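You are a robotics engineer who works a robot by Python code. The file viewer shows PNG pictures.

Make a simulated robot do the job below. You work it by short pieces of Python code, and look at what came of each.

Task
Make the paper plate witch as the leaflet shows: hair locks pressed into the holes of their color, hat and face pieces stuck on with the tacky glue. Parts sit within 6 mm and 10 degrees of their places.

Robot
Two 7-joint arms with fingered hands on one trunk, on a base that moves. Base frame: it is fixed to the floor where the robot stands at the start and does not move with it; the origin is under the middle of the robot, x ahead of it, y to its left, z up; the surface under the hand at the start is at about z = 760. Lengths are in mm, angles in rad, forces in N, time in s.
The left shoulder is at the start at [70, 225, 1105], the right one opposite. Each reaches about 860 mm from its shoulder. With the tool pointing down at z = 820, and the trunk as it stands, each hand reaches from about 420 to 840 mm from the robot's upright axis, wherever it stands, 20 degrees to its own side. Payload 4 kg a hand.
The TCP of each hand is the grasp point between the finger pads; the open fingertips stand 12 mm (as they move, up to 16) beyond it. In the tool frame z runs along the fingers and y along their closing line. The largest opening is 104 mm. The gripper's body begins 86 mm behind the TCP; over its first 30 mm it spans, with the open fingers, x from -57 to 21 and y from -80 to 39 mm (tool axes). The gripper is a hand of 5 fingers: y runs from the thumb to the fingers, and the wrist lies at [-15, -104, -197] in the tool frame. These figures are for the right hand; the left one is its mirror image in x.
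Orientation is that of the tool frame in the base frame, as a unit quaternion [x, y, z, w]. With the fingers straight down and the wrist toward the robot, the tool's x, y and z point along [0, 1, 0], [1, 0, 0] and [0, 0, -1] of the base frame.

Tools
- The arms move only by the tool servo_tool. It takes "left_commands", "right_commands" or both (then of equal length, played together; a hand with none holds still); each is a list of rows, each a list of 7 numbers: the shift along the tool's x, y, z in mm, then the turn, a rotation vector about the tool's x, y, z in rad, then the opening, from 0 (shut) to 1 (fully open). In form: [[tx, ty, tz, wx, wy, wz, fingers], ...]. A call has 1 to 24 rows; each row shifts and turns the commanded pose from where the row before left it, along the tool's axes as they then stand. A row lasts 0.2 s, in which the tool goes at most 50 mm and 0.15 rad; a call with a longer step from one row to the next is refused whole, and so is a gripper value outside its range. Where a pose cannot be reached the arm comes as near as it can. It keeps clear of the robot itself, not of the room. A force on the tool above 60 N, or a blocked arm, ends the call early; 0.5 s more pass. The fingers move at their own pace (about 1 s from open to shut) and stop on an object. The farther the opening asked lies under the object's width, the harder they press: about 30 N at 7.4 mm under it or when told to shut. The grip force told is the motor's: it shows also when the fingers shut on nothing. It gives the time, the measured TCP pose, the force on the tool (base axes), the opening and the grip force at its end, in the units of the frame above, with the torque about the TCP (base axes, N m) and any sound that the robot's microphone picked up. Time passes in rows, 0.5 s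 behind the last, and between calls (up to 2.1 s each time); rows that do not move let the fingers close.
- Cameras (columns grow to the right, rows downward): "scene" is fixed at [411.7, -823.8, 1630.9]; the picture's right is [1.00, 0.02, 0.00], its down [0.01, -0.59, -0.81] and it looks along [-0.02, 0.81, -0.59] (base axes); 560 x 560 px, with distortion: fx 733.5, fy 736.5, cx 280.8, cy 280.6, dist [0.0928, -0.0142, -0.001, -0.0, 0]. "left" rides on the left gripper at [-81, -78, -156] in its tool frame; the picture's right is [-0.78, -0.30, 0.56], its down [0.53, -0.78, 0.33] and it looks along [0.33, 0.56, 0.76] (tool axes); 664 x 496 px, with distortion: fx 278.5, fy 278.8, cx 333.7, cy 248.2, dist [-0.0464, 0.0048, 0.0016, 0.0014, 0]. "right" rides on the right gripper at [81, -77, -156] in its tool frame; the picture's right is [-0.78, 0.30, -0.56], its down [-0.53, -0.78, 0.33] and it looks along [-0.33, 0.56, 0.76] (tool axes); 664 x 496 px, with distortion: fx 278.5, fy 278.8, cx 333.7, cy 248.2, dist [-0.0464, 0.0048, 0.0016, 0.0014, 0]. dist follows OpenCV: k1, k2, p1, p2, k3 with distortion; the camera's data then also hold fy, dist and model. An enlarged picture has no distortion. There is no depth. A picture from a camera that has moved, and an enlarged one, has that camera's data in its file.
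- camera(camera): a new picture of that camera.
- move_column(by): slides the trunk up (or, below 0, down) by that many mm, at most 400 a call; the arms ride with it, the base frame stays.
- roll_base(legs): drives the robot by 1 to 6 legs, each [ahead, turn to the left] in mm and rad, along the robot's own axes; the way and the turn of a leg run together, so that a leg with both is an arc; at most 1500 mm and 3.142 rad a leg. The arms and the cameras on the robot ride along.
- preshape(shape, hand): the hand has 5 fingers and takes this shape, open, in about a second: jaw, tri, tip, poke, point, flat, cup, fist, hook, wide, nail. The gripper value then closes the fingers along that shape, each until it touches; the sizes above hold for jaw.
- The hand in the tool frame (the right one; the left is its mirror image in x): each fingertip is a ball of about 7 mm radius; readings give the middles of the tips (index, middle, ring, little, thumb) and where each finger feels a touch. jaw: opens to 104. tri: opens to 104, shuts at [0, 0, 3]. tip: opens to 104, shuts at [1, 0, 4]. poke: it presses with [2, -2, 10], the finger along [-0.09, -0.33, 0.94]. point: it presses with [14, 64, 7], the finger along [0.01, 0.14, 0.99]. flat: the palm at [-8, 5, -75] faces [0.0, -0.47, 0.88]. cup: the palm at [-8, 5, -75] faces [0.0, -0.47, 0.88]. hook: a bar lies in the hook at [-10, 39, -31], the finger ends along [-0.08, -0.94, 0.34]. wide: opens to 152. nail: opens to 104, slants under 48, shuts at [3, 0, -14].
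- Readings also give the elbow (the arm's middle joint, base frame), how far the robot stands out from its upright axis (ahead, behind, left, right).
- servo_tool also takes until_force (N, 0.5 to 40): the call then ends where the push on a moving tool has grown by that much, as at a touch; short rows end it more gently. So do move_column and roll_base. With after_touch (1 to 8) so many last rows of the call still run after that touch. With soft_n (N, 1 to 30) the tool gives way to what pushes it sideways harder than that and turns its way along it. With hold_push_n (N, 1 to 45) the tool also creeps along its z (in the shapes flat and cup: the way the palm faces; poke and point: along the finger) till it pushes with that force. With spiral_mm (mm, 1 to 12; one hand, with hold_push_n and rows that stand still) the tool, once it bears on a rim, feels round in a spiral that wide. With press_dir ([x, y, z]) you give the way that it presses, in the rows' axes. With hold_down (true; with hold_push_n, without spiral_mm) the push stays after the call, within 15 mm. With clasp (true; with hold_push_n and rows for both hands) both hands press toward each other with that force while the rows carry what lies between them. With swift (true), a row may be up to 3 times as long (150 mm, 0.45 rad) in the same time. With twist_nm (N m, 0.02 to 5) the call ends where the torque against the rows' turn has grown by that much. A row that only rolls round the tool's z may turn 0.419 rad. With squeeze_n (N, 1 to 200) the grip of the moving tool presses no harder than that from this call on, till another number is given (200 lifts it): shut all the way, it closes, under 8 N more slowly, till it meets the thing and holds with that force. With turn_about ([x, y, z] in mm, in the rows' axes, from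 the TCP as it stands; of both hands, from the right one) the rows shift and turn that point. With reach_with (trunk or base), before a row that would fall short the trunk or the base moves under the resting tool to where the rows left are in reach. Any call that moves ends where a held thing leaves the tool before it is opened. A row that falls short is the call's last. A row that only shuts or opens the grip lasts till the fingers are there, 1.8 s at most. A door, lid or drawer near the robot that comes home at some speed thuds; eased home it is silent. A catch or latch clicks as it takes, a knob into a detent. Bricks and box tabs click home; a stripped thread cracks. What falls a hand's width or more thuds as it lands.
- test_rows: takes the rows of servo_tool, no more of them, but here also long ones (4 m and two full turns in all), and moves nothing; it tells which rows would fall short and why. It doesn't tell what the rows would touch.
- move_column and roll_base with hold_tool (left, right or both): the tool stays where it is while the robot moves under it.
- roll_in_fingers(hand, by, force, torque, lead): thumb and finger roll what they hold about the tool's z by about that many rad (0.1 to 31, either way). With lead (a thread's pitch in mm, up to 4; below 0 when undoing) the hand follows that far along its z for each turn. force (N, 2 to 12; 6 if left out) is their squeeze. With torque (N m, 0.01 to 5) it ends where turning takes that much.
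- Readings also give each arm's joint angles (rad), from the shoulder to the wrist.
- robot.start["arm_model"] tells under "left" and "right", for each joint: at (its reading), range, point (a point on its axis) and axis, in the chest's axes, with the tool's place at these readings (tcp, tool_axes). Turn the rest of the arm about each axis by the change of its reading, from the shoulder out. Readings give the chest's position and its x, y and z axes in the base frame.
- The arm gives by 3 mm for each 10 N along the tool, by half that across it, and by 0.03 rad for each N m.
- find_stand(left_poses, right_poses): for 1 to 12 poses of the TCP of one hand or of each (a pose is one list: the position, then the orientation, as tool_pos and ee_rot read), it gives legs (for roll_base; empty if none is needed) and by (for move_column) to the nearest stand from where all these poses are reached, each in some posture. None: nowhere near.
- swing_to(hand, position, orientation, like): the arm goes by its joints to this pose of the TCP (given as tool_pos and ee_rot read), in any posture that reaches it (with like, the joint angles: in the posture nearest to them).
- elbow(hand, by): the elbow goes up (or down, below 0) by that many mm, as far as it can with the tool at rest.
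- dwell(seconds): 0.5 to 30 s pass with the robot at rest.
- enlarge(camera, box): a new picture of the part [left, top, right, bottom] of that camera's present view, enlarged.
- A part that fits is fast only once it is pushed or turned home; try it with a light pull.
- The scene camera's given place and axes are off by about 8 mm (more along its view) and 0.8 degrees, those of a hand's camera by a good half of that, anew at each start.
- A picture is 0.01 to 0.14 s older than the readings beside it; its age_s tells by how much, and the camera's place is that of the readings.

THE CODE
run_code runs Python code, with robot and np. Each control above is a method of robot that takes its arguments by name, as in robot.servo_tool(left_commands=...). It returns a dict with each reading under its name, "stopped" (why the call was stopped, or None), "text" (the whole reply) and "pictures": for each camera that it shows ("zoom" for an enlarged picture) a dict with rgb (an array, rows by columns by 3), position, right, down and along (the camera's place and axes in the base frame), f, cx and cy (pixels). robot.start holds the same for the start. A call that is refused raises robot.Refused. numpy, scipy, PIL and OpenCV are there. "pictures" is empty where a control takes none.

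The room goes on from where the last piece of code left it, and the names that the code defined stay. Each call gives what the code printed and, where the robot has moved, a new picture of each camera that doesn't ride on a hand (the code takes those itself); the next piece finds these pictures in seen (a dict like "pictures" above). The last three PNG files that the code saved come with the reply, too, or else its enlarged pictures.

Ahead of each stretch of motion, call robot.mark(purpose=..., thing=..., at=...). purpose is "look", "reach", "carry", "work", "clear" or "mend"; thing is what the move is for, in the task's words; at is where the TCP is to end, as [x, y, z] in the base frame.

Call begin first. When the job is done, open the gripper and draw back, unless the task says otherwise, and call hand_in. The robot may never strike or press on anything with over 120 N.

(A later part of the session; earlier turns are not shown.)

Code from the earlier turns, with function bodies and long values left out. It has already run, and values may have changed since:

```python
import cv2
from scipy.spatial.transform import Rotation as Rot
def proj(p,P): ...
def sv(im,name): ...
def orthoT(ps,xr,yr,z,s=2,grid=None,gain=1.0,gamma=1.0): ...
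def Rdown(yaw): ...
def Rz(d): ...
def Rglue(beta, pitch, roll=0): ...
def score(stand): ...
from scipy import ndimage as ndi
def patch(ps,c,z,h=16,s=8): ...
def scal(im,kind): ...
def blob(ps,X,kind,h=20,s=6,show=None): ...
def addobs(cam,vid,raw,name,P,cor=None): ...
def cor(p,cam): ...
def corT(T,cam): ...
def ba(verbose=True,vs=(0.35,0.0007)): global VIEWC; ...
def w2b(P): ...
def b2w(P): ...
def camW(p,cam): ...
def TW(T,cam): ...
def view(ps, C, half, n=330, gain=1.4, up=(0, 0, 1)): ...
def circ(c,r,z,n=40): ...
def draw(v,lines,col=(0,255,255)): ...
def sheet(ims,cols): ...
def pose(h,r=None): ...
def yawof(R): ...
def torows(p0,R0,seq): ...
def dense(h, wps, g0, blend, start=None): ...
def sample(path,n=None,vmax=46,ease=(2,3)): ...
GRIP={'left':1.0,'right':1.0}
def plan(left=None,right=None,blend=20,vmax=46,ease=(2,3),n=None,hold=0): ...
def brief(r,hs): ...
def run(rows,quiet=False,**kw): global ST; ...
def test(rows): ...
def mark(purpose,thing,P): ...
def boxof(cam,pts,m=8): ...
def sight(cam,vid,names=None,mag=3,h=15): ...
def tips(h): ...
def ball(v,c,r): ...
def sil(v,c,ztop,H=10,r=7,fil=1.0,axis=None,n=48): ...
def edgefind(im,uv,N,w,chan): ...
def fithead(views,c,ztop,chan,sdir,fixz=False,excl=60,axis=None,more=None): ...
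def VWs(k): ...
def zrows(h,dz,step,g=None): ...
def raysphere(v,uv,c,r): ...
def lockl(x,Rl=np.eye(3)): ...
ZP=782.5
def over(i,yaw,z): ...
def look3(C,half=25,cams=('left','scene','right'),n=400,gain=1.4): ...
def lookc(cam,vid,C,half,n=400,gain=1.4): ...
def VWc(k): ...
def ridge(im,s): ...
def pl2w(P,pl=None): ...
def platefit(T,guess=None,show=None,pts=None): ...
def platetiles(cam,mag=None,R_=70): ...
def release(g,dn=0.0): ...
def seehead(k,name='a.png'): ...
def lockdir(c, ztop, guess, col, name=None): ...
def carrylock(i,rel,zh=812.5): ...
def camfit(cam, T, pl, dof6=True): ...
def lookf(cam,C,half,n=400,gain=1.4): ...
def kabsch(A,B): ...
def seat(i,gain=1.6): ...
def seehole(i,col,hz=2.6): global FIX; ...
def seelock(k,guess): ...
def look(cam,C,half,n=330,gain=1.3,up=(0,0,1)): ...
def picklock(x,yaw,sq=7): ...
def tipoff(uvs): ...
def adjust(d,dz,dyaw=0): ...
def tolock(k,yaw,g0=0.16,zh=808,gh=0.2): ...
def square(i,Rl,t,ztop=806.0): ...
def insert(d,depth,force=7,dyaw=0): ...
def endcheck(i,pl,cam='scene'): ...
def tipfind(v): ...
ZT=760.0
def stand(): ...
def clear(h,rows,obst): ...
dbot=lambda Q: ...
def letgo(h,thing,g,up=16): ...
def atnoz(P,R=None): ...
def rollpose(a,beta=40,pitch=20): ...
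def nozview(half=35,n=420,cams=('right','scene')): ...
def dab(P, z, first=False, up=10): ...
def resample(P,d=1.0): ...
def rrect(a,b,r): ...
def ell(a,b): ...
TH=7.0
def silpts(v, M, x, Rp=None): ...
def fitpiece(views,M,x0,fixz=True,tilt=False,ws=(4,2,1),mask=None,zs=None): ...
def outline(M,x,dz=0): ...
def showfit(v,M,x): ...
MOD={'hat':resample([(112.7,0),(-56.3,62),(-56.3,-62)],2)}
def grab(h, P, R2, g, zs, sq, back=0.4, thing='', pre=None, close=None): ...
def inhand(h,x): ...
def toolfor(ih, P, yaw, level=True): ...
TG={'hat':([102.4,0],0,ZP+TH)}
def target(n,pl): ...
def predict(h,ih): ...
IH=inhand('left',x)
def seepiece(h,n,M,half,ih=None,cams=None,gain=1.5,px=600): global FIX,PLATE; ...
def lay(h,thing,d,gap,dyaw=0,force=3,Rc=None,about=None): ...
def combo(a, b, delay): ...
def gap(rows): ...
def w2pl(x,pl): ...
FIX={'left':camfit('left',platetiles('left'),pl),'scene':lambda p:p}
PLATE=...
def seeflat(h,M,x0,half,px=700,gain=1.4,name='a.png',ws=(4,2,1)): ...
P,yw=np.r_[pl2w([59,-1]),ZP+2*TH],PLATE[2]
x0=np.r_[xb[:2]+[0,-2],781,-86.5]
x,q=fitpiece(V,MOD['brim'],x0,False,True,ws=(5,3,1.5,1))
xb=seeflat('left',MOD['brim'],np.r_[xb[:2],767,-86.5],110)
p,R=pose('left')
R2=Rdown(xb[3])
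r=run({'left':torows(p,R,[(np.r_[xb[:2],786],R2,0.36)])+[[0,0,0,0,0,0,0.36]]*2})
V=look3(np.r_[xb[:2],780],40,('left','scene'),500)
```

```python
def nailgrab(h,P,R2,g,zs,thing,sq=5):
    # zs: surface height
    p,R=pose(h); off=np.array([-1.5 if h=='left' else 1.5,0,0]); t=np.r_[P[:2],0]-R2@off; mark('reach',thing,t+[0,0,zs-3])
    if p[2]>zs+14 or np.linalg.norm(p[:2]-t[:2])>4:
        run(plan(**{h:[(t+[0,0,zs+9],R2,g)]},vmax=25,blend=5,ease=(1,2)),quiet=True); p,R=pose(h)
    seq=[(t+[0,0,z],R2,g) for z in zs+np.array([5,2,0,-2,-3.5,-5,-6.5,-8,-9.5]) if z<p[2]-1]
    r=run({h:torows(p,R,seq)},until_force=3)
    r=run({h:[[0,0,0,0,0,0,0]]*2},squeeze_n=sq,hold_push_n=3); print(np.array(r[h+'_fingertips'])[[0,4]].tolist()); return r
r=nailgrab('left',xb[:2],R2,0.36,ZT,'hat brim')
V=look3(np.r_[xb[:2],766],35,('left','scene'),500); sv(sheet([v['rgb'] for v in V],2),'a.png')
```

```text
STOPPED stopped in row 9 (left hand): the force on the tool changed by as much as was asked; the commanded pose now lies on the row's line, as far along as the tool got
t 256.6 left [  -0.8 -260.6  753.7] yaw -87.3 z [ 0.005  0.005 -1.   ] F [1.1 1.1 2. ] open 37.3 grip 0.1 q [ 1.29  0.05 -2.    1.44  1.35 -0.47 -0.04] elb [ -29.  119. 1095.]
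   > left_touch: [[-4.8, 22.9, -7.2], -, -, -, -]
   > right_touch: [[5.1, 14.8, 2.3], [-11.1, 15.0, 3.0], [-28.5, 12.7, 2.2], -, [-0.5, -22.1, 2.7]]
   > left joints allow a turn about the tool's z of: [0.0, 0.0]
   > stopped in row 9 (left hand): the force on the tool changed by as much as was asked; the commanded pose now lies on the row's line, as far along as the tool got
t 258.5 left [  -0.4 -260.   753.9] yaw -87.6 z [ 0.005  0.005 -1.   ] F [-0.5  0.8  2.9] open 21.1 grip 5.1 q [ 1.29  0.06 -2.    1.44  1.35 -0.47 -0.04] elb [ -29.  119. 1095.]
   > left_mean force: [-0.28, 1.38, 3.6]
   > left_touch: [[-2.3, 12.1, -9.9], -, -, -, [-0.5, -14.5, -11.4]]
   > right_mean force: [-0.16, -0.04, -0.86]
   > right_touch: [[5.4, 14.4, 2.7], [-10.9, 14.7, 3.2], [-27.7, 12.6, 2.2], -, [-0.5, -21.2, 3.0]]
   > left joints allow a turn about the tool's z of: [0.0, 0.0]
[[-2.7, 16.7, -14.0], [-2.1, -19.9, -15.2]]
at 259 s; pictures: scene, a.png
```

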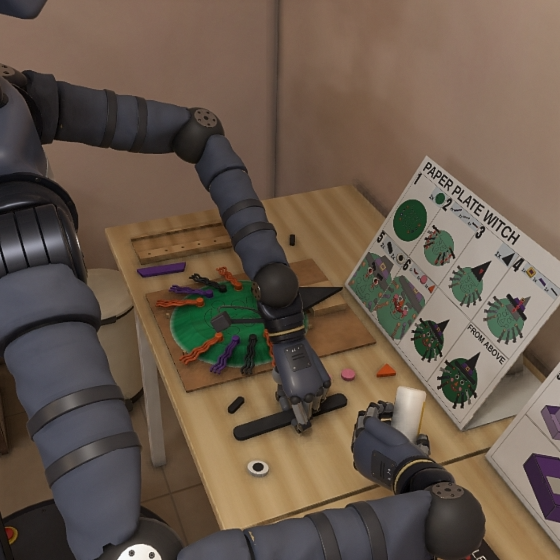

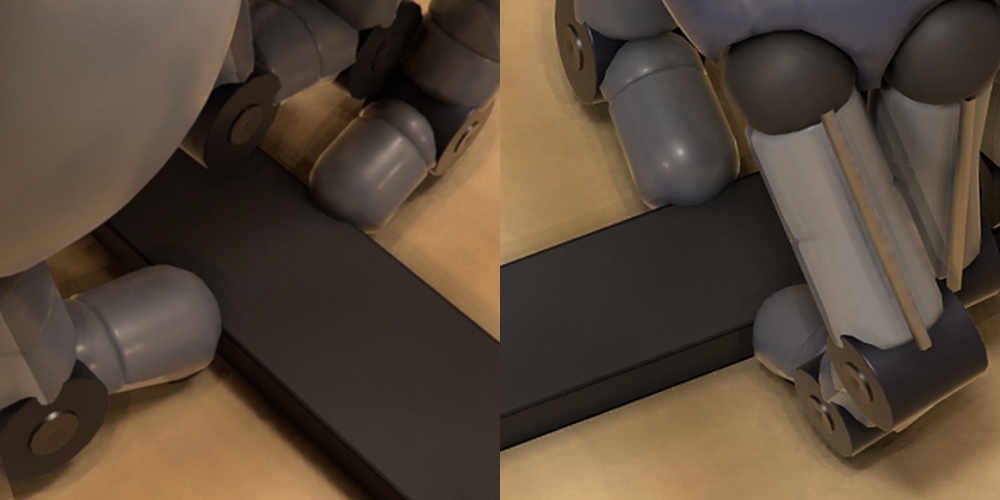

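```python
mark('carry','hat brim',P)
r=run({'left':zrows('left',18,6)+[[0,0,0,0,0,0,0]]}); print(np.array(r['left_fingertips'])[[0,4]].tolist())
x0=np.r_[xb[:2],783,xb[3]]
V=[look('left',x0[:3],110,700,1.5),look('scene',x0[:3],110,700,1.5)]
x,q=fitpiece(V,MOD['brim'],x0,False,True,ws=(4,2,1),zs=0.3); print(x0.round(1),x.round(1),q); sv(sheet([showfit(v,MOD['brim'],x) for v in V],2),'a.png')
```

```text
t 259.5 left [  -1.1 -261.2  770.4] yaw -87.3 z [ 0.005  0.005 -1.   ] F [ 1.1 -0.2 -0.3] open 20.1 grip 5.0 q [ 1.32  0.07 -1.98  1.48  1.35 -0.49 -0.02] elb [ -25.  122. 1103.]
   > left_touch: [[-0.4, 12.1, -12.3], -, -, -, [-0.1, -13.6, -10.9]]
   > right_touch: [[3.8, 13.7, 2.8], [-11.5, 15.0, 2.9], [-27.7, 13.5, 1.3], -, [-1.2, -21.9, 3.1]]
   > left joints allow a turn about the tool's z of: [0.0, 0.0]
[[-2.0, 17.2, -13.2], [-2.8, -19.6, -14.7]]
[  -1.1 -258.9  783.   -87.2] [  -0.3 -259.4  782.4  -86.3   -0.3    0.9] 0.56
at 259 s; pictures: scene, a.png
```

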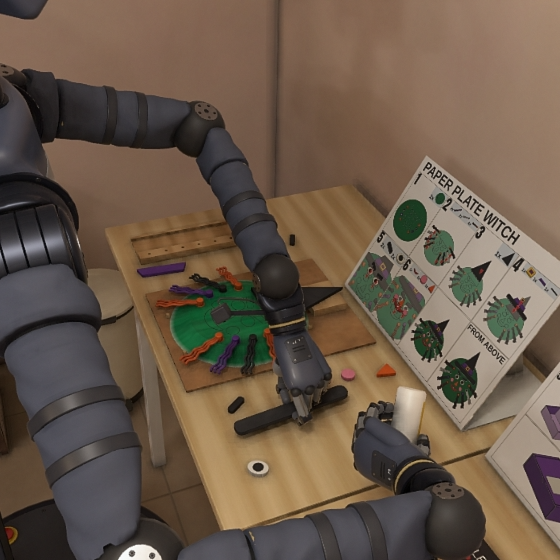

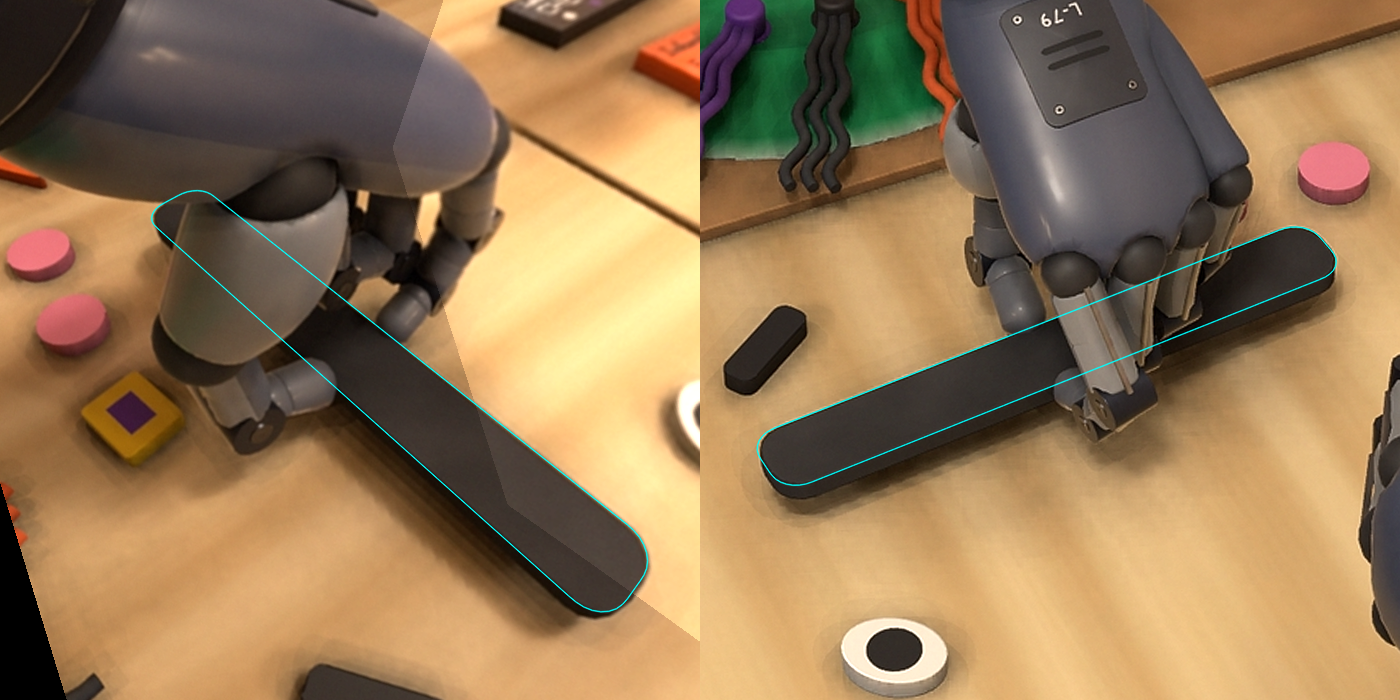

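```python
def carry(h,n,thing,lift=35,hov=8,via=None,zmid=None):
    P,yw=target(n,PLATE); pt,Rt=toolfor(IH,P+[0,0,hov],yw,False); p,R=pose(h); mark('carry',thing,pt)
    zm=zmid or max(p[2],pt[2])+lift; turn=(yawof(Rt)-yawof(R)+180)%360-180 if via is None else via
    rows=plan(**{h:[(np.r_[p[:2],max(zm-15,p[2]+5)],R,0),(np.r_[pt[:2],zm],Rt,0,turn),(pt,Rt,0)]},blend=16,hold=1,vmax=46); print(len(rows[h]),'rows')
    tt=robot.test_rows(**{h+'_commands':rows[h][:24]})['text']
    if 'every row' not in tt: print(tt); return None
    r=run(rows); print(np.array(r[h+'_fingertips'])[[0,4]].tolist()); return r
IH=inhand('left',x); r=carry('left','brim','hat brim')
x,V=seepiece('left','brim',MOD['brim'],110,px=700)
```

```text
16 rows
t 262.8 left [ 61.2  -1.4 792.2] yaw -0.3 z [ 0.004 -0.007 -1.   ] F [-0.5  0.4  0.5] open 20.1 grip 5.1 q [ 1.08  0.68 -1.69  2.01  0.36 -1.3   1.57] elb [-107.  314. 1066.]
   > left_touch: [[-0.5, 12.4, -12.2], -, -, -, [-1.6, -14.2, -11.8]]
   > right_touch: [[5.1, 13.6, 2.7], [-12.0, 14.3, 2.6], [-26.1, 12.5, 1.8], -, [-1.0, -22.2, 3.2]]
   > left joints allow a turn about the tool's z of: [1.047, -1.745]
[[-2.0, 17.2, -13.2], [-2.8, -19.6, -14.7]]
plate [ 1.98 -0.73  0.72] 0.7
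left plate seen at offset [-1.58 -1.   -0.1  -0.83] vis 0.54
pred [ 59.2  -0.4 804.2   0.7  -0.9   0.3] fit [ 61.6  -1.9 805.1   0.8   2.8   0.1] 0.45 target [ 61.   -1.  796.5] 0.7
at 263 s; pictures: scene, a.png
```

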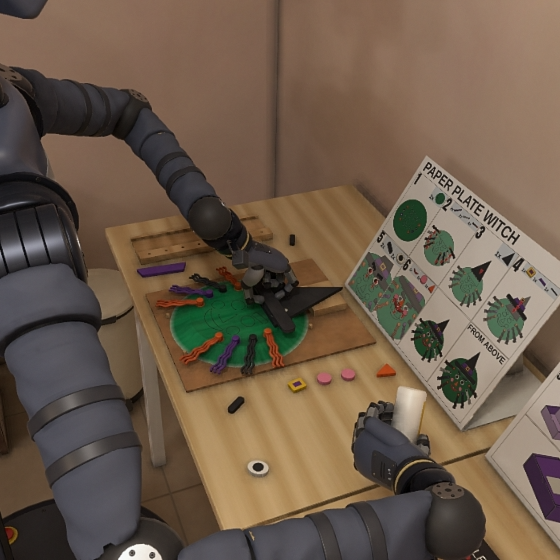

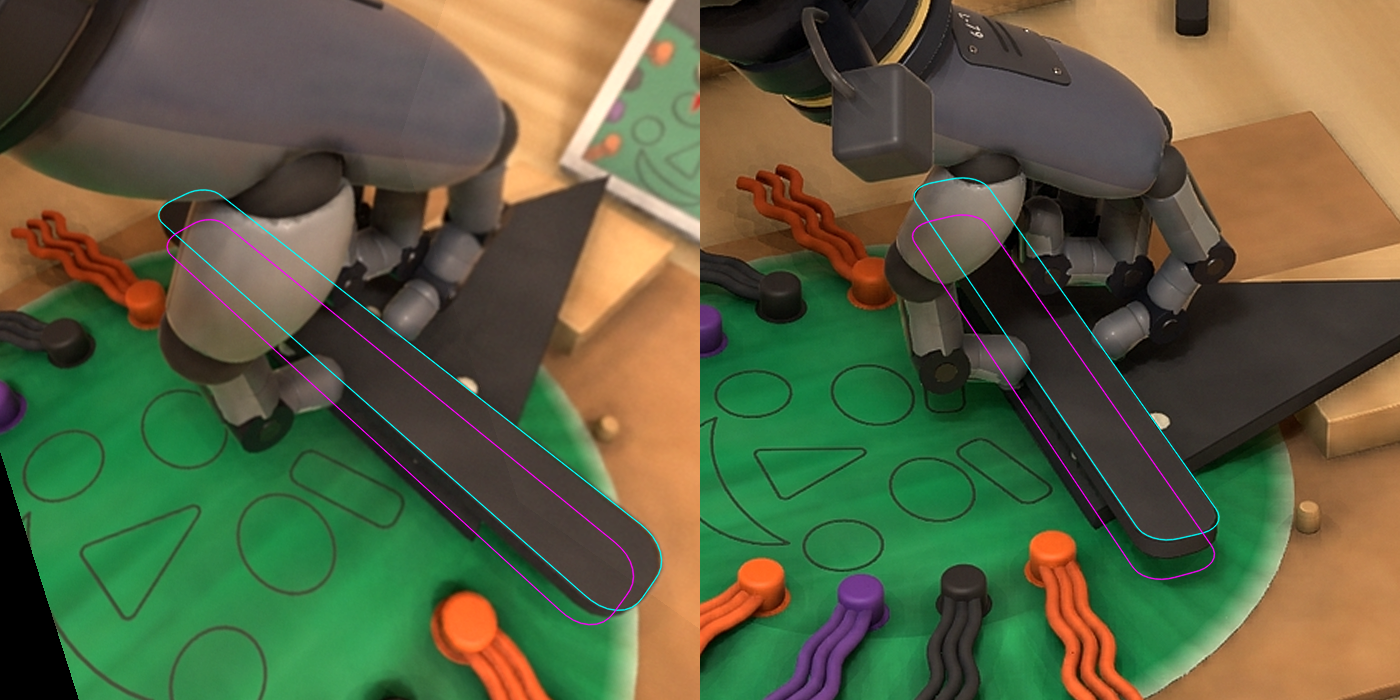

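```python
def settle(h,n,x,thing,force=3,level=False):
    P,yw=target(n,PLATE); dy=(yw-x[3]+180)%360-180
    Rc=Rz(yw)@Rot.from_euler('ZYX',x[3:6],degrees=True).as_matrix().T if level else Rz(dy)
    return lay(h,thing,P[:2]-x[:2],x[2]-P[2],force=force,Rc=Rc,about=x[:3])
def placed(n,M,half,cams=('scene',),px=700,name='a.png',gain=1.6):
    global PLATE,FIX
    pl,vs=platefit(platetiles('scene'))
    if vs>0.15: PLATE=pl
    FIX={'scene':lambda p:p}
    for c in cams:
        if c!='scene': FIX[c]=camfit(c,platetiles(c),PLATE)
    P,yw=target(n,PLATE); V=[lookf(c,P-[0,0,3],half,px,gain) for c in cams]; x,q=fitpiece(V,M,np.r_[P,yw],ws=(3,1.5,1))
    print(n,'plate',PLATE.round(2),vs,'on plate',w2pl(x,PLATE).round(1),'target',TG[n],q); sv(sheet([draw(v,[outline(M,np.r_[P,yw])]) for v in V],len(V)),name); return x
r=settle('left','brim',x,'hat brim')
x=placed('brim',MOD['brim'],110,('left','scene'))
```

```text
STOPPED stopped in row 7 (left hand): the force on the tool changed by as much as was asked; the commanded pose now lies on the row's line, as far along as the tool got
t 264.8 left [ 61.5  -0.3 784.4] yaw -0.3 z [ 0.007 -0.007 -1.   ] F [ 0.4  0.1 -0.2] open 20.0 grip 5.0 q [ 1.06  0.68 -1.7   1.99  0.35 -1.28  1.58] elb [-111.  309. 1061.]
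   > left_touch: [[-0.2, 12.3, -12.6], -, -, -, [-1.0, -13.8, -10.7]]
   > right_touch: [[5.0, 13.7, 3.0], [-12.9, 14.5, 3.3], [-25.1, 13.4, 1.7], -, [-1.1, -22.2, 2.8]]
   > left joints allow a turn about the tool's z of: [1.047, -1.745]
   > stopped in row 7 (left hand): the force on the tool changed by as much as was asked; the commanded pose now lies on the row's line, as far along as the tool got
[[-2.0, 17.2, -13.2], [-2.8, -19.6, -14.7]]
left plate seen at offset [-1.4   0.57 -0.09 -0.18] vis 0.52
brim plate [ 1.87 -0.8   0.73] 0.69 on plate [ 59.7  -1.  796.5  -0.2] target ([59, -1], 0, 796.5) 0.36
at 265 s; pictures: scene, a.png
```

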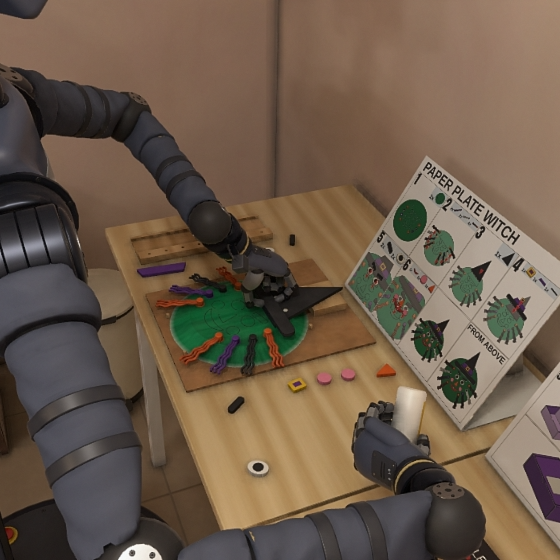

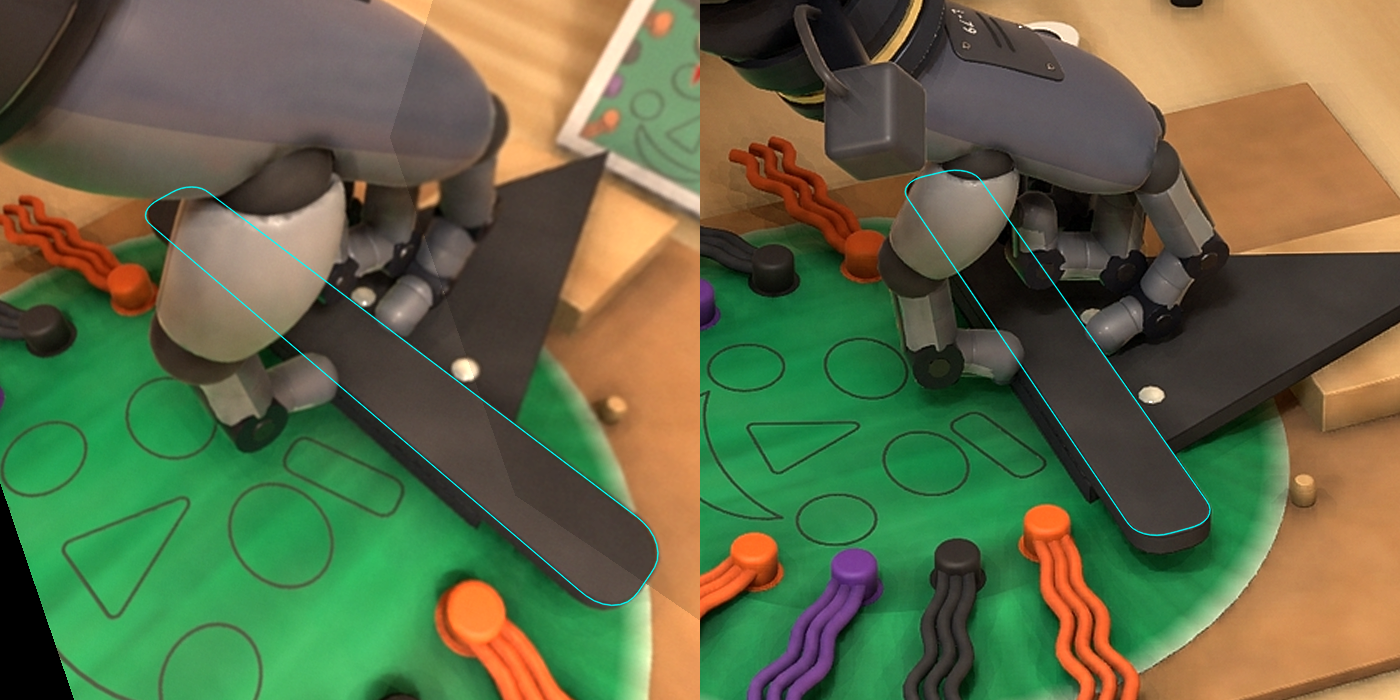

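```python
letgo('left','hat brim',0.33,18)
v=look('scene',(-85,218,764),65,700,1.4); xn,q=fitpiece([v],MOD['band'],(-84,215,767,-96),ws=(7,4,2,1)); print(xn.round(1),q); sv(showfit(v,MOD['band'],xn),'a.png')
```

```text
[-89.3 215.5 767.  -95.7  -0.    0. ] 0.9
at 266 s; pictures: scene, a.png
```

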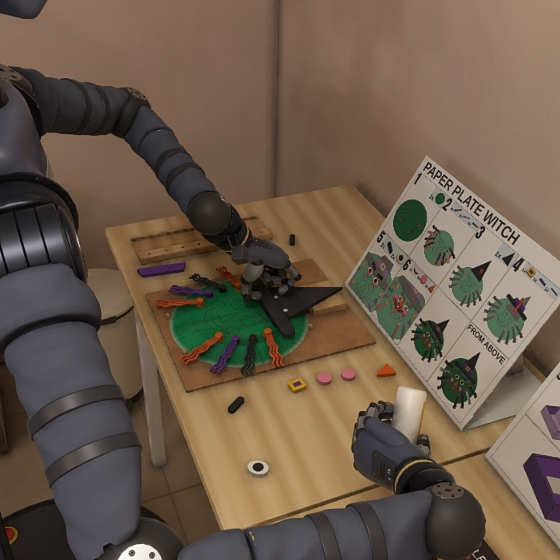

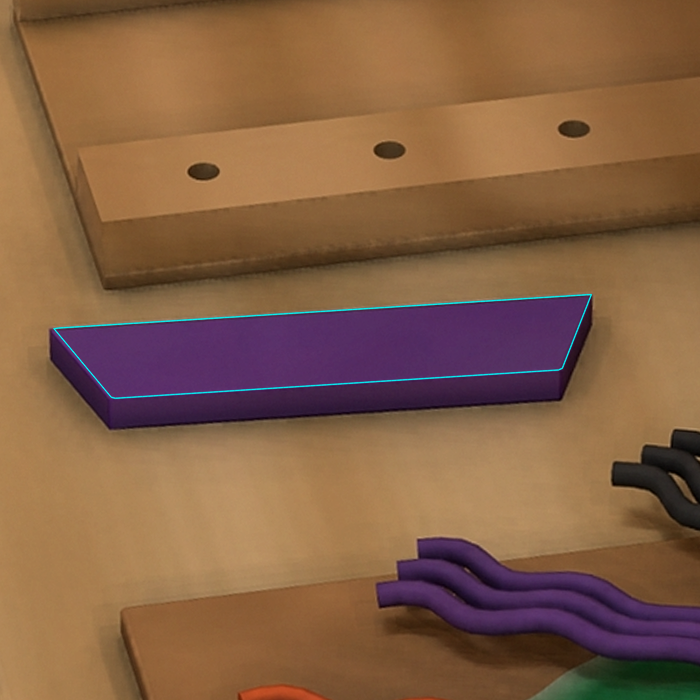

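```python
def hd(a): return np.array([np.cos(np.radians(a)),np.sin(np.radians(a))])
yn=xn[3]-90; hov=np.r_[xn[:2]+1.2*hd(xn[3]),795]; p,R=pose('left'); mark('reach','hat band',hov)
rows=plan(left=[(p+[-5,15,45],Rdown(-10),0.4),(hov+[0,0,55],Rdown(yn),1.0,yn+10),(hov,Rdown(yn),1.0)],blend=18,vmax=48,ease=(2,3),hold=1); print(len(rows['left'])); test(rows)
r=run(rows); print(r['left_fingertips'])
xn=seeflat('left',MOD['band'],xn,70)
x=placed('brim',MOD['brim'],110,name='b.png')
```

```text
27
test: every row is in reach
left fingertips at the last pose, as now bent (base frame): [[149.0, 418.0, 813.0], [180.0, 416.0, 846.0], [187.0, 402.0, 854.0], [192.0, 391.0, 860.0], [196.0, 433.0, 813.0]]
t 272.5 left [-89.2 212.3 798.4] yaw 174.5 z [-0.004  0.002 -1.   ] F [-0.3  0.4 -0.2] open 99.7 grip 0.0 q [ 1.38  1.03 -1.98  1.85  1.75 -1.54 -2.44] elb [-162.  393. 1152.]
   > right_touch: [[5.0, 13.2, 2.9], [-10.4, 13.0, 3.1], [-26.6, 13.3, 0.5], -, [-0.7, -22.7, 3.1]]
   > left joints allow a turn about the tool's z of: [1.396, -2.269]
[[-0.9, 53.2, 3.6], [9.6, -4.0, -47.8], [25.3, -7.4, -54.6], [36.1, -7.9, -62.3], [0.2, -59.3, 1.6]]
piece [-90.1 213.2 767.  -95.7] 0.83 in tool [-0.7  0.8 31.4]
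brim plate [ 1.9  -0.77  0.7 ] 0.76 on plate [ 59.4  -0.4 796.5  -0.2] target ([59, -1], 0, 796.5) 0.49
at 273 s; pictures: scene, a.png, b.png
```

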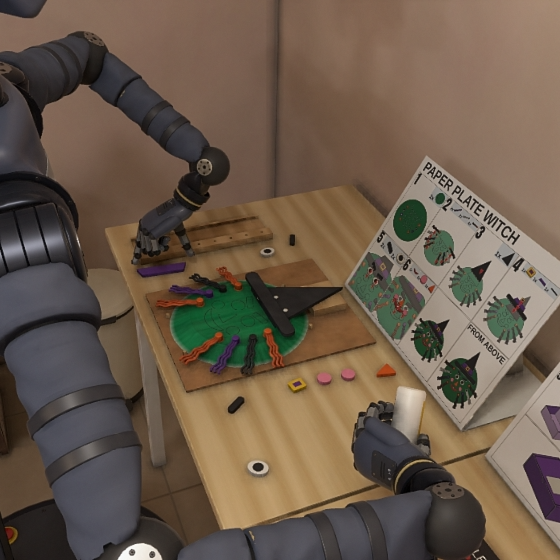

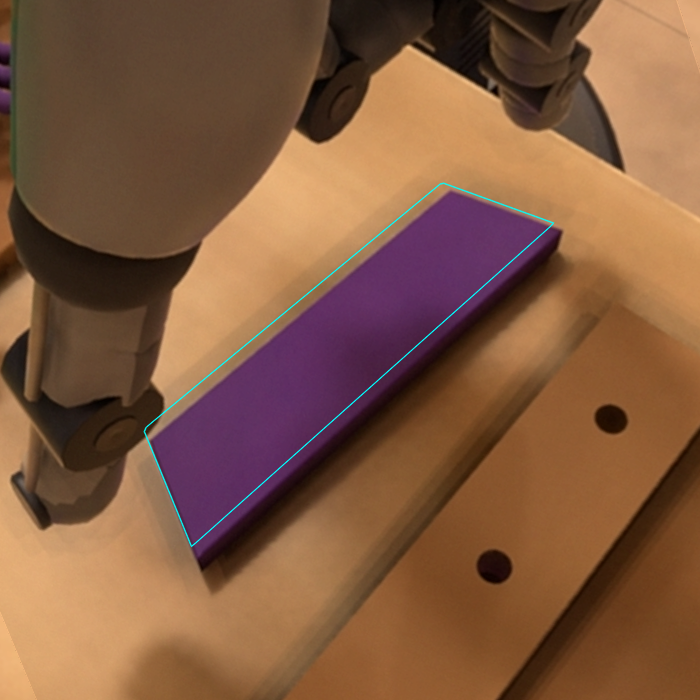

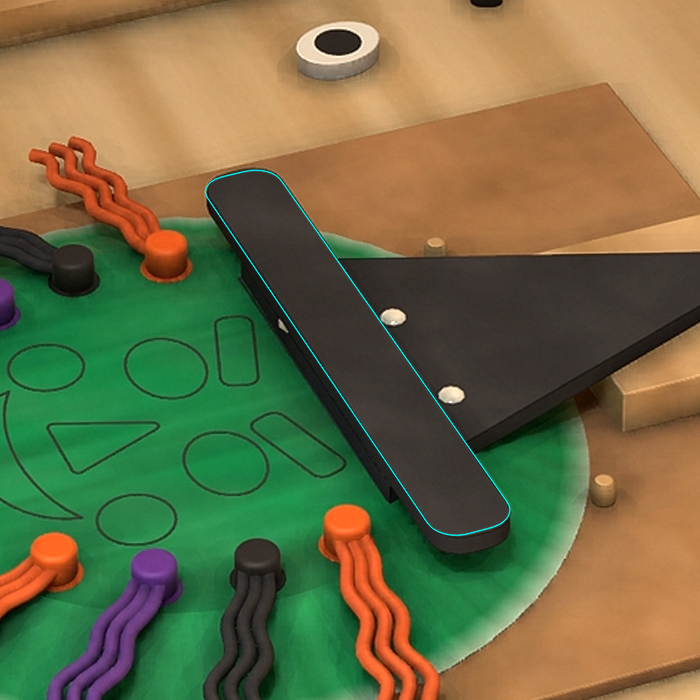

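```python
print(xn)
import inspect
def irls(A,b,pri,c):
    d=np.zeros(A.shape[1]); w=np.ones(len(b))
    for cc in (3*c,2*c,c,c,c,c):
        w=1/(1+((A@d-b)/cc)**2); d=np.linalg.solve(A.T@(A*w[:,None])+pri.T@pri,A.T@(w*b))
    return d
def fitpiece(views,M,x0,fixz=True,tilt=False,ws=(4,2,1),mask=None,zs=None):
    x=np.r_[np.array(x0,float),0,0][:6]; xi=x.copy(); rot=lambda x:Rot.from_euler('ZYX',x[3:6],degrees=True).as_matrix()
    labs=[cv2.GaussianBlur(cv2.cvtColor(v['rgb'],cv2.COLOR_RGB2LAB).astype(np.float32),(0,0),1.0) for v in views]
    for w in ws:
        A=[];b=[]
        for v,L in zip(views,labs):
            P,uv,N=silpts(v,M,x,rot(x)); sc=v['f']/np.linalg.norm(x[:3]-v['position']); s=np.arange(-w*sc,w*sc+.01,.5); Q=uv[:,None]+s[None,:,None]*N[:,None]
            pr=np.stack([ndi.map_coordinates(L[...,c],[Q[...,1],Q[...,0]],order=1,mode='nearest') for c in range(3)],-1)*[1,2,2]
            g=np.linalg.norm(np.gradient(pr,axis=1),axis=2); k=g.argmax(1); st=g.max(1); H,W=L.shape[:2]
            ok=(st>1.5)&(k>0)&(k<len(s)-1)&(uv.min(1)>3)&(uv[:,0]<W-3)&(uv[:,1]<H-3)&(pr[...,0].min(1)>1)
            if mask is not None: ok&=mask(v,uv,N,sc)
            D=P-x[:3]; Rp=rot(x); dirs=[np.tile(e,(len(P),1)) for e in np.eye(3)]+[np.cross(a,D)*np.radians(1) for a in ([0,0,1.],Rz(x[3])[:,1],Rp[:,0])]
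            J=np.stack([((proj(v,P+d)-uv)*N).sum(1) for d in dirs],1)/sc; A.append(J[ok]); b.append(s[k][ok]/sc)
        A=np.vstack(A); b=np.concatenate(b); pri=np.diag([.05,.05,(zs if zs is not None else 300. if fixz else .1),.03,*[.25 if tilt else 300.]*2])
        d=irls(A,b,pri,max(0.25,w/4)); x=x+d; e=np.abs(A@d-b)
    return x,round(float((e<0.35).sum()/len(M)/len(views)),2)
xn=seeflat('left',MOD['band'],np.r_[-89.3,215.5,767,-95.7],70); print(xn)
def dabs(cam,c,z,half=45):
    v=look(cam,np.r_[c,z],half*1.3,200); s=6; im=orthoT(v['T'],(c[0]-half,c[0]+half),(c[1]-half,c[1]+half),z+1,s); f=im.astype(int)
    m=(f.min(2)>110)&(f.max(2)-f.min(2)<60); lab,n=ndi.label(m); out=[]
    for i in range(1,n+1):
        a=(lab==i).sum()/s/s
        if 25<a<110: r,cc=ndi.center_of_mass(lab==i); out.append(w2pl([c[0]+half-r/s,c[1]+half-cc/s,0,0],PLATE)[:2].round(1).tolist())
    return out
print(dabs('scene',(85,0),ZP+TH))
p,R=pose('right'); V,ims=nozview(35,420,('right',)); sv(ims[0],'b.png')
```

```text
[-90.09442865 213.20743163 766.9999272  -95.67535094   0.0000118
   0.0000559 ]
piece [-90.1 213.2 767.  -95.7] 0.71 in tool [-0.7  0.8 31.4]
[-90.08564025 213.21781216 766.99987933 -95.69936692   0.00002386
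   0.00006063]
[[81.1, -30.8], [80.3, 13.4]]
at 273 s; pictures: a.png, b.png
```

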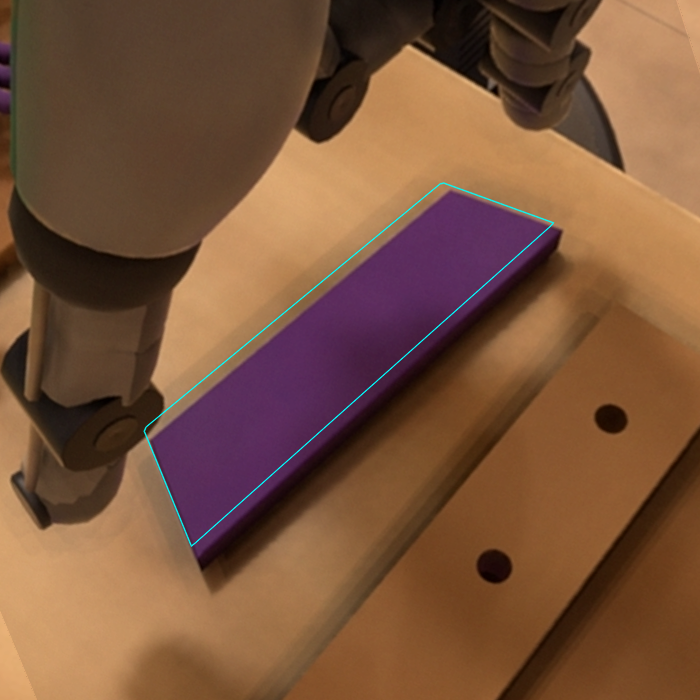

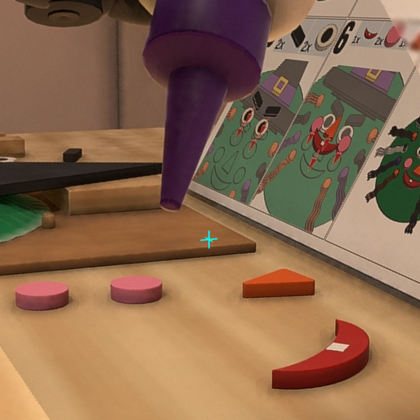

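```python
v=look('left',xn[:3]-[0,0,3],60,900,1.4); P_,uv,N=silpts(v,MOD['band'],xn); im=v['rgb'].copy()
for a in uv[::3]: cv2.circle(im,(int(round(a[0])),int(round(a[1]))),1,(0,255,255),-1)
sv(im,'a.png'); print(v['position'],len(v['T']),v['T'][0]['position'],v['T'][1]['position'])
```

```text
[ -4.182379   285.28750659 957.4937016 ] 2 [ -4.182379   285.28750659 957.4937016 ] [ -4.182379   285.28750659 957.4937016 ]
at 273 s; pictures: a.png
```

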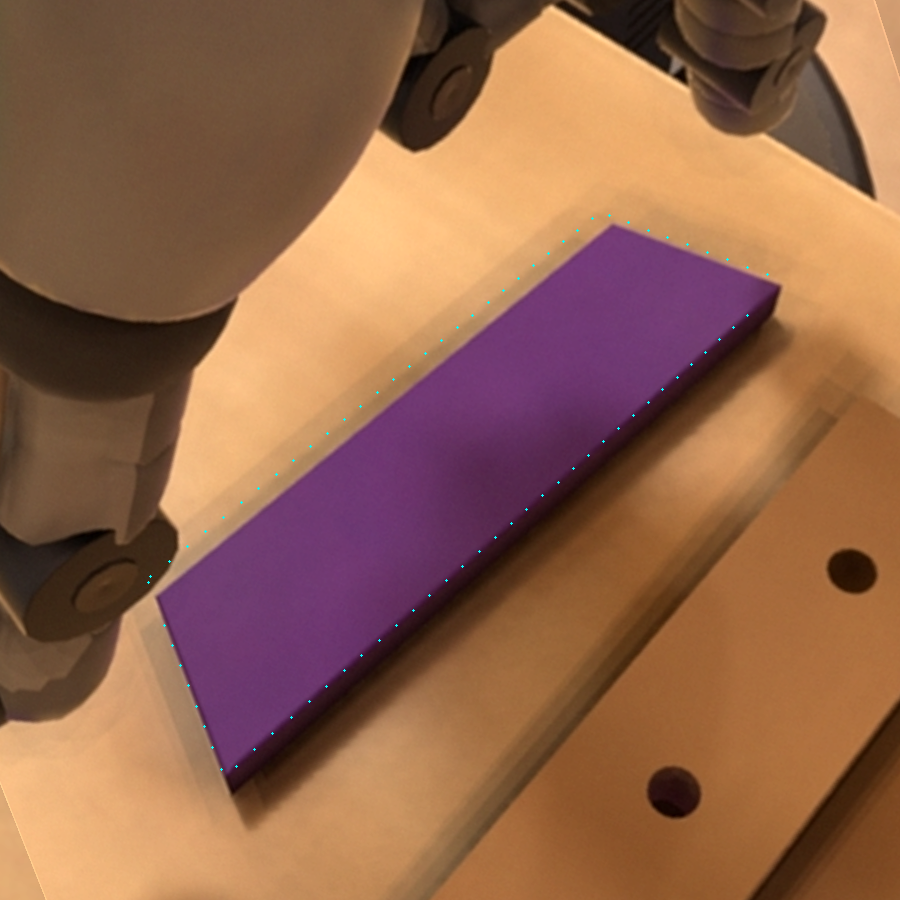

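```python
for ws in [(4,),(4,2),(4,2,1)]:
    print(ws,fitpiece([v],MOD['band'],xn[:4],ws=ws))
L=cv2.GaussianBlur(cv2.cvtColor(v['rgb'],cv2.COLOR_RGB2LAB).astype(np.float32),(0,0),1.0); sc=v['f']/np.linalg.norm(xn[:3]-v['position']); s=np.arange(-4*sc,4*sc,.5); Q=uv[:,None]+s[None,:,None]*N[:,None]
pr=np.stack([ndi.map_coordinates(L[...,c],[Q[...,1],Q[...,0]],order=1,mode='nearest') for c in range(3)],-1)*[1,2,2]; g=np.linalg.norm(np.gradient(pr,axis=1),axis=2)
print((s[g.argmax(1)]/sc)[::8].round(1)); print(g.max(1)[::8].round(1)); print(uv[::8].round().astype(int).tolist())
```

```text
(4,) (array([-89.81151597, 213.89545234, 766.99979471, -96.28180153,
         0.00001979,   0.00003706]), 0.24)
(4, 2) (array([-89.94197357, 213.46741571, 766.99975546, -96.03787181,
         0.00002407,   0.00006608]), 0.41)
(4, 2, 1) (array([-90.07714792, 213.29690495, 766.99974268, -95.71235986,
         0.0000258 ,   0.00007308]), 0.68)
[-1.2 -0.1 -0.   0.  -0.  -0.1 -0.   0.   0.1  0.1 -0.   0.   0.  -0.1
 -0.2 -0.1 -0.8 -0.8 -0.8 -2.3 -2.2 -2.3 -2.3 -2.4 -2.4 -2.4 -2.4 -2.4
 -2.4 -0.8]
[10.2 12.2 13.  11.9  4.8  4.7  4.2  4.1  3.9  3.3  2.4  2.8  3.3  4.7
  4.6  5.1 11.5 10.8 10.6 11.9 11.9 11.6 11.4 10.2 10.1 11.1 11.  11.6
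 11.8 13.1]
[[148, 582], [177, 658], [198, 712], [221, 769], [266, 738], [314, 696], [361, 655], [407, 615], [451, 575], [495, 537], [537, 500], [578, 464], [618, 428], [658, 394], [696, 360], [733, 327], [754, 269], [700, 249], [648, 230], [597, 214], [558, 245], [518, 278], [478, 311], [436, 344], [393, 379], [349, 414], [304, 451], [258, 488], [211, 527], [163, 566]]
at 273 s; pictures: none, as the robot has not moved
```

```python
_fit0=fitpiece
def fitpiece(views,M,x0,fixz=True,tilt=False,ws=(4,2,1),mask=None,zs=None,rng=None):
    from scipy.optimize import minimize
    x=np.r_[np.array(x0,float),0,0][:6]; rot=lambda x:Rot.from_euler('ZYX',x[3:6],degrees=True).as_matrix(); G=[]; w=ws[0]; Ms=M[::max(1,len(M)//120)]
    for v in views:
        L=cv2.GaussianBlur(cv2.cvtColor(v['rgb'],cv2.COLOR_RGB2LAB).astype(np.float32)*np.float32([1,2,2]),(0,0),v['f']/np.linalg.norm(x[:3]-v['position'])*0.3)
        gx=cv2.Sobel(L,cv2.CV_32F,1,0)/8; gy=cv2.Sobel(L,cv2.CV_32F,0,1)/8; G.append((gx,gy))
    def score(x,D):  # D: candidate shifts (n,3)
        tot=np.zeros(len(D))
        for v,(gx,gy) in zip(views,G):
            P,uv,N=silpts(v,Ms,x,rot(x)); top=np.c_[Ms,0*Ms[:,0]]@rot(x).T+x[:3]; k=np.abs(top-P).max(1)>1
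            PP=np.vstack([P,top[k]]); NN=np.vstack([N,N[k]]); wt=np.r_[np.ones(len(P)),0.7*np.ones(k.sum())]
            U=proj(v,PP[None]+D[:,None]); H,W=gx.shape[:2]; i=np.clip(U[...,1].round().astype(int),0,H-1); j=np.clip(U[...,0].round().astype(int),0,W-1)
            g=np.linalg.norm(gx[i,j]*NN[None,:,0:1]+gy[i,j]*NN[None,:,1:2],axis=2); tot+=(np.sqrt(np.minimum(g,20))*wt).mean(1)
        return tot
    a=np.arange(-w,w+.01,0.5); D=np.array([(i,j,k) for i in a for j in a for k in ([0] if fixz else np.arange(-2.5,2.6,0.7))]); rad=np.abs(M).max(); best_=(-1,)
    for dy in np.arange(-4,5)*min(2.5,np.degrees(0.7/rad))*(rng or 1):
        x2=x+[0,0,0,dy,0,0]; s=score(x2,D); k=s.argmax()
        if s[k]>best_[0]: best_=(s[k],x2+np.r_[D[k],0,0,0])
    return _fit0(views,M,best_[1],fixz,tilt,(1.0,0.7),mask,zs)
xn=seeflat('left',MOD['band'],np.r_[-89.3,215.5,767,-95.7],70); print(xn)
```

```text
piece [-89.1 215.8 767.  -95.8] 0.71 in tool [-3.4  0.  31.4]
[-89.05906366 215.77354297 767.00002881 -95.81843767  -0.00000231
  -0.00002541]
at 273 s; pictures: a.png
```

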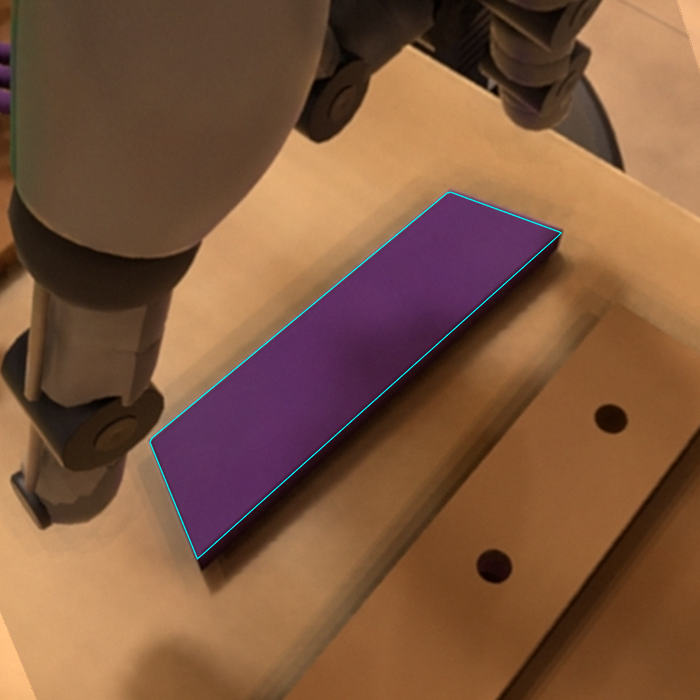

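```python
r=grab('left',xn[:2]+1.2*hd(xn[3]),Rdown(xn[3]-90),1.0,770.5,7,back=1.1,thing='hat band')
xn=seeflat('left',MOD['band'],xn,70)
```

```text
t 276.5 left [-89.5 215.3 771. ] yaw 174.0 z [ 0.003 -0.001 -1.   ] F [0.3 0.2 1.6] open 95.1 grip 7.3 q [ 1.32  1.   -1.98  1.8   1.71 -1.49 -2.47] elb [-158.  383. 1139.]
   > left_touch: [[-1.2, 45.1, 4.3], -, -, -, [-2.4, -46.8, 4.2]]
   > right_touch: [[4.9, 14.0, 1.9], [-11.4, 13.7, 2.9], [-27.5, 13.1, 1.6], -, [0.2, -22.1, 3.3]]
   > left joints allow a turn about the tool's z of: [1.396, -2.269]
   > a touch in row 8; it went on from row 9
[[0.0, 51.8, 4.7], [-0.2, -52.7, 3.9]]
piece [-89.8 216.1 767.  -96.1] 0.5 in tool [-0.8  0.4  4. ]
at 276 s; pictures: scene, a.png
```

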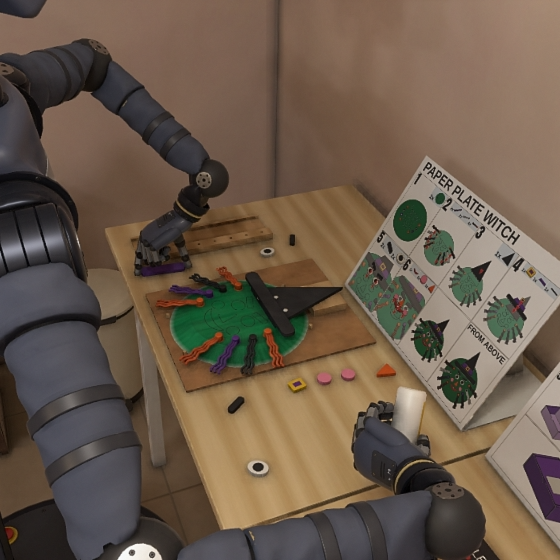

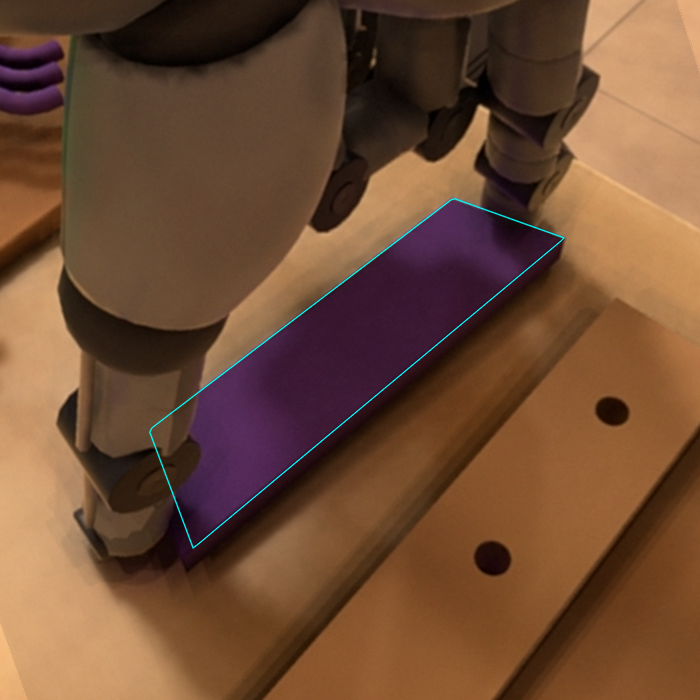

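```python
TG['band']=([88.3,-1],0,ZP+2*TH)
IH=inhand('left',xn); mark('carry','hat band',target('band',PLATE)[0])
r=run({'left':zrows('left',12,6)},quiet=True); print(r['left_opening'],r['left_grasp_force'],r['left_touch'])
r=carry('left','band','hat band',lift=28,hov=10)
x,V=seepiece('left','band',MOD['band'],70,px=700)
```

```text
93.2 7.9 [[-2.1, 45.0, 4.6], None, None, None, [-2.9, -47.9, 3.4]]
17 rows
t 280.8 left [ 92.7  -0.4 811.4] yaw -89.0 z [ 0.006 -0.003 -1.   ] F [ 0.1 -0.3  0.1] open 94.5 grip 7.1 q [ 1.36  0.7  -1.83  1.55  1.99 -0.72 -1.01] elb [ -87.  316. 1133.]
   > left_touch: [[-1.8, 43.1, 5.2], -, -, -, [-1.0, -47.9, 4.8]]
   > right_touch: [[5.2, 14.2, 2.1], [-10.1, 13.9, 2.6], [-26.9, 12.9, 1.0], -, [-0.5, -22.6, 3.5]]
   > left joints allow a turn about the tool's z of: [2.443, -0.349]
[[0.7, 49.2, 4.9], [0.2, -53.3, 3.4]]
plate [ 1.9  -0.78  0.7 ] 0.75
left plate seen at offset [-0.72  0.34 -0.02 -0.36] vis 0.75
pred [ 91.9  -0.8 807.4   1.   -0.3  -0.3] fit [ 90.4   0.  808.6   0.4  -0.2   0.7] 0.76 target [ 90.2  -0.7 796.5] 0.7
at 281 s; pictures: scene, a.png
```

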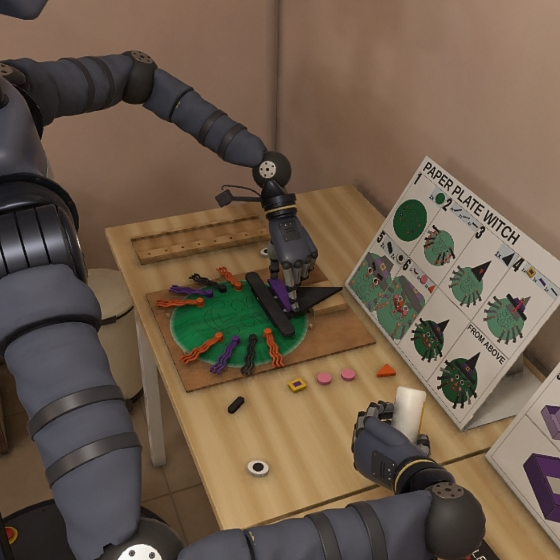

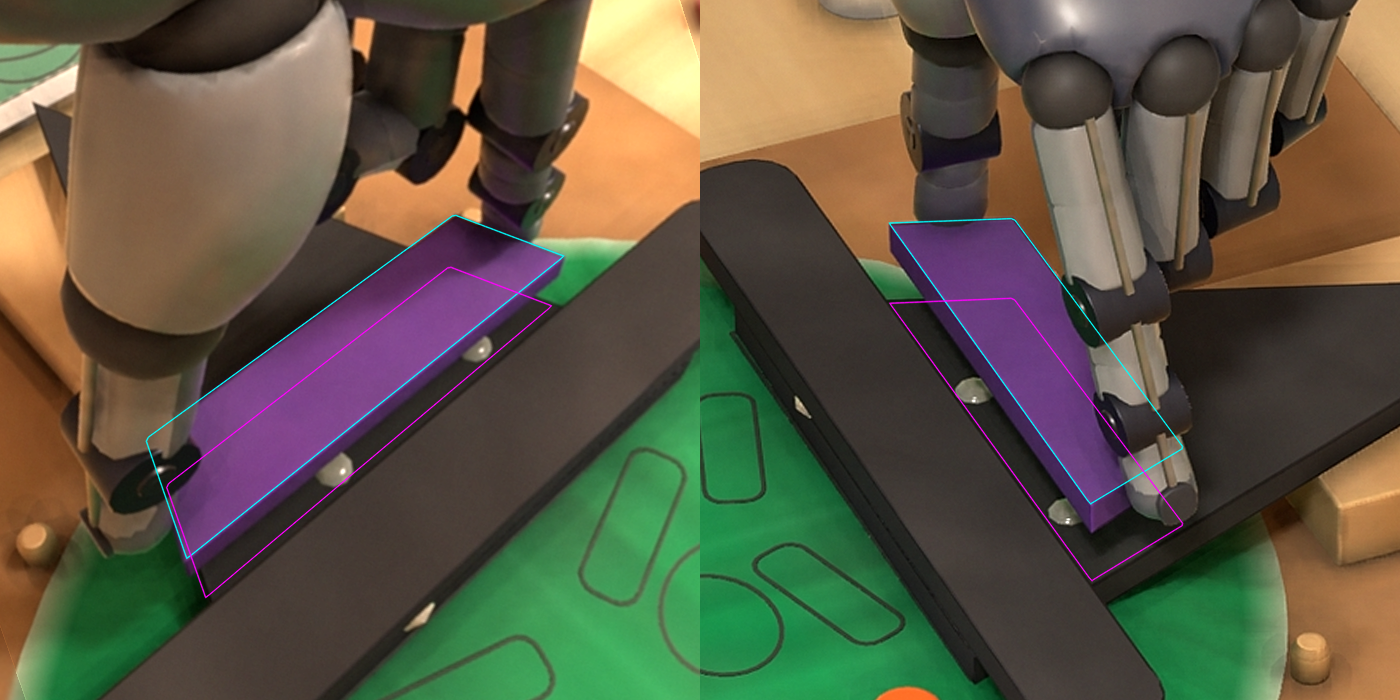

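```python
r=settle('left','band',x,'hat band')
x=placed('band',MOD['band'],70,('left','scene'))
```

```text
STOPPED stopped in row 10 (left hand): the force on the tool changed by as much as was asked; the commanded pose now lies on the row's line, as far along as the tool got
t 283.3 left [ 91.6  -1.8 801. ] yaw -88.9 z [ 0.008 -0.002 -1.   ] F [0.2 0.2 0.9] open 92.1 grip 7.0 q [ 1.34  0.69 -1.84  1.52  2.   -0.7  -1.03] elb [ -87.  312. 1127.]
   > left_touch: [[-2.1, 44.0, 4.9], -, -, -, [-1.8, -47.9, 3.2]]
   > right_touch: [[4.9, 14.2, 1.5], [-10.9, 14.7, 3.7], [-27.0, 13.3, 1.6], -, [0.1, -22.2, 2.9]]
   > left joints allow a turn about the tool's z of: [2.443, -0.349]
   > stopped in row 10 (left hand): the force on the tool changed by as much as was asked; the commanded pose now lies on the row's line, as far along as the tool got
[[0.7, 49.2, 4.9], [-0.3, -53.2, 3.1]]
left plate seen at offset [ 1.    0.07 -0.   -0.32] vis 0.76
band plate [ 1.92 -0.72  0.75] 0.76 on plate [ 87.8  -1.2 796.5  -0.2] target ([88.3, -1], 0, 796.5) 0.74
at 283 s; pictures: scene, a.png
```

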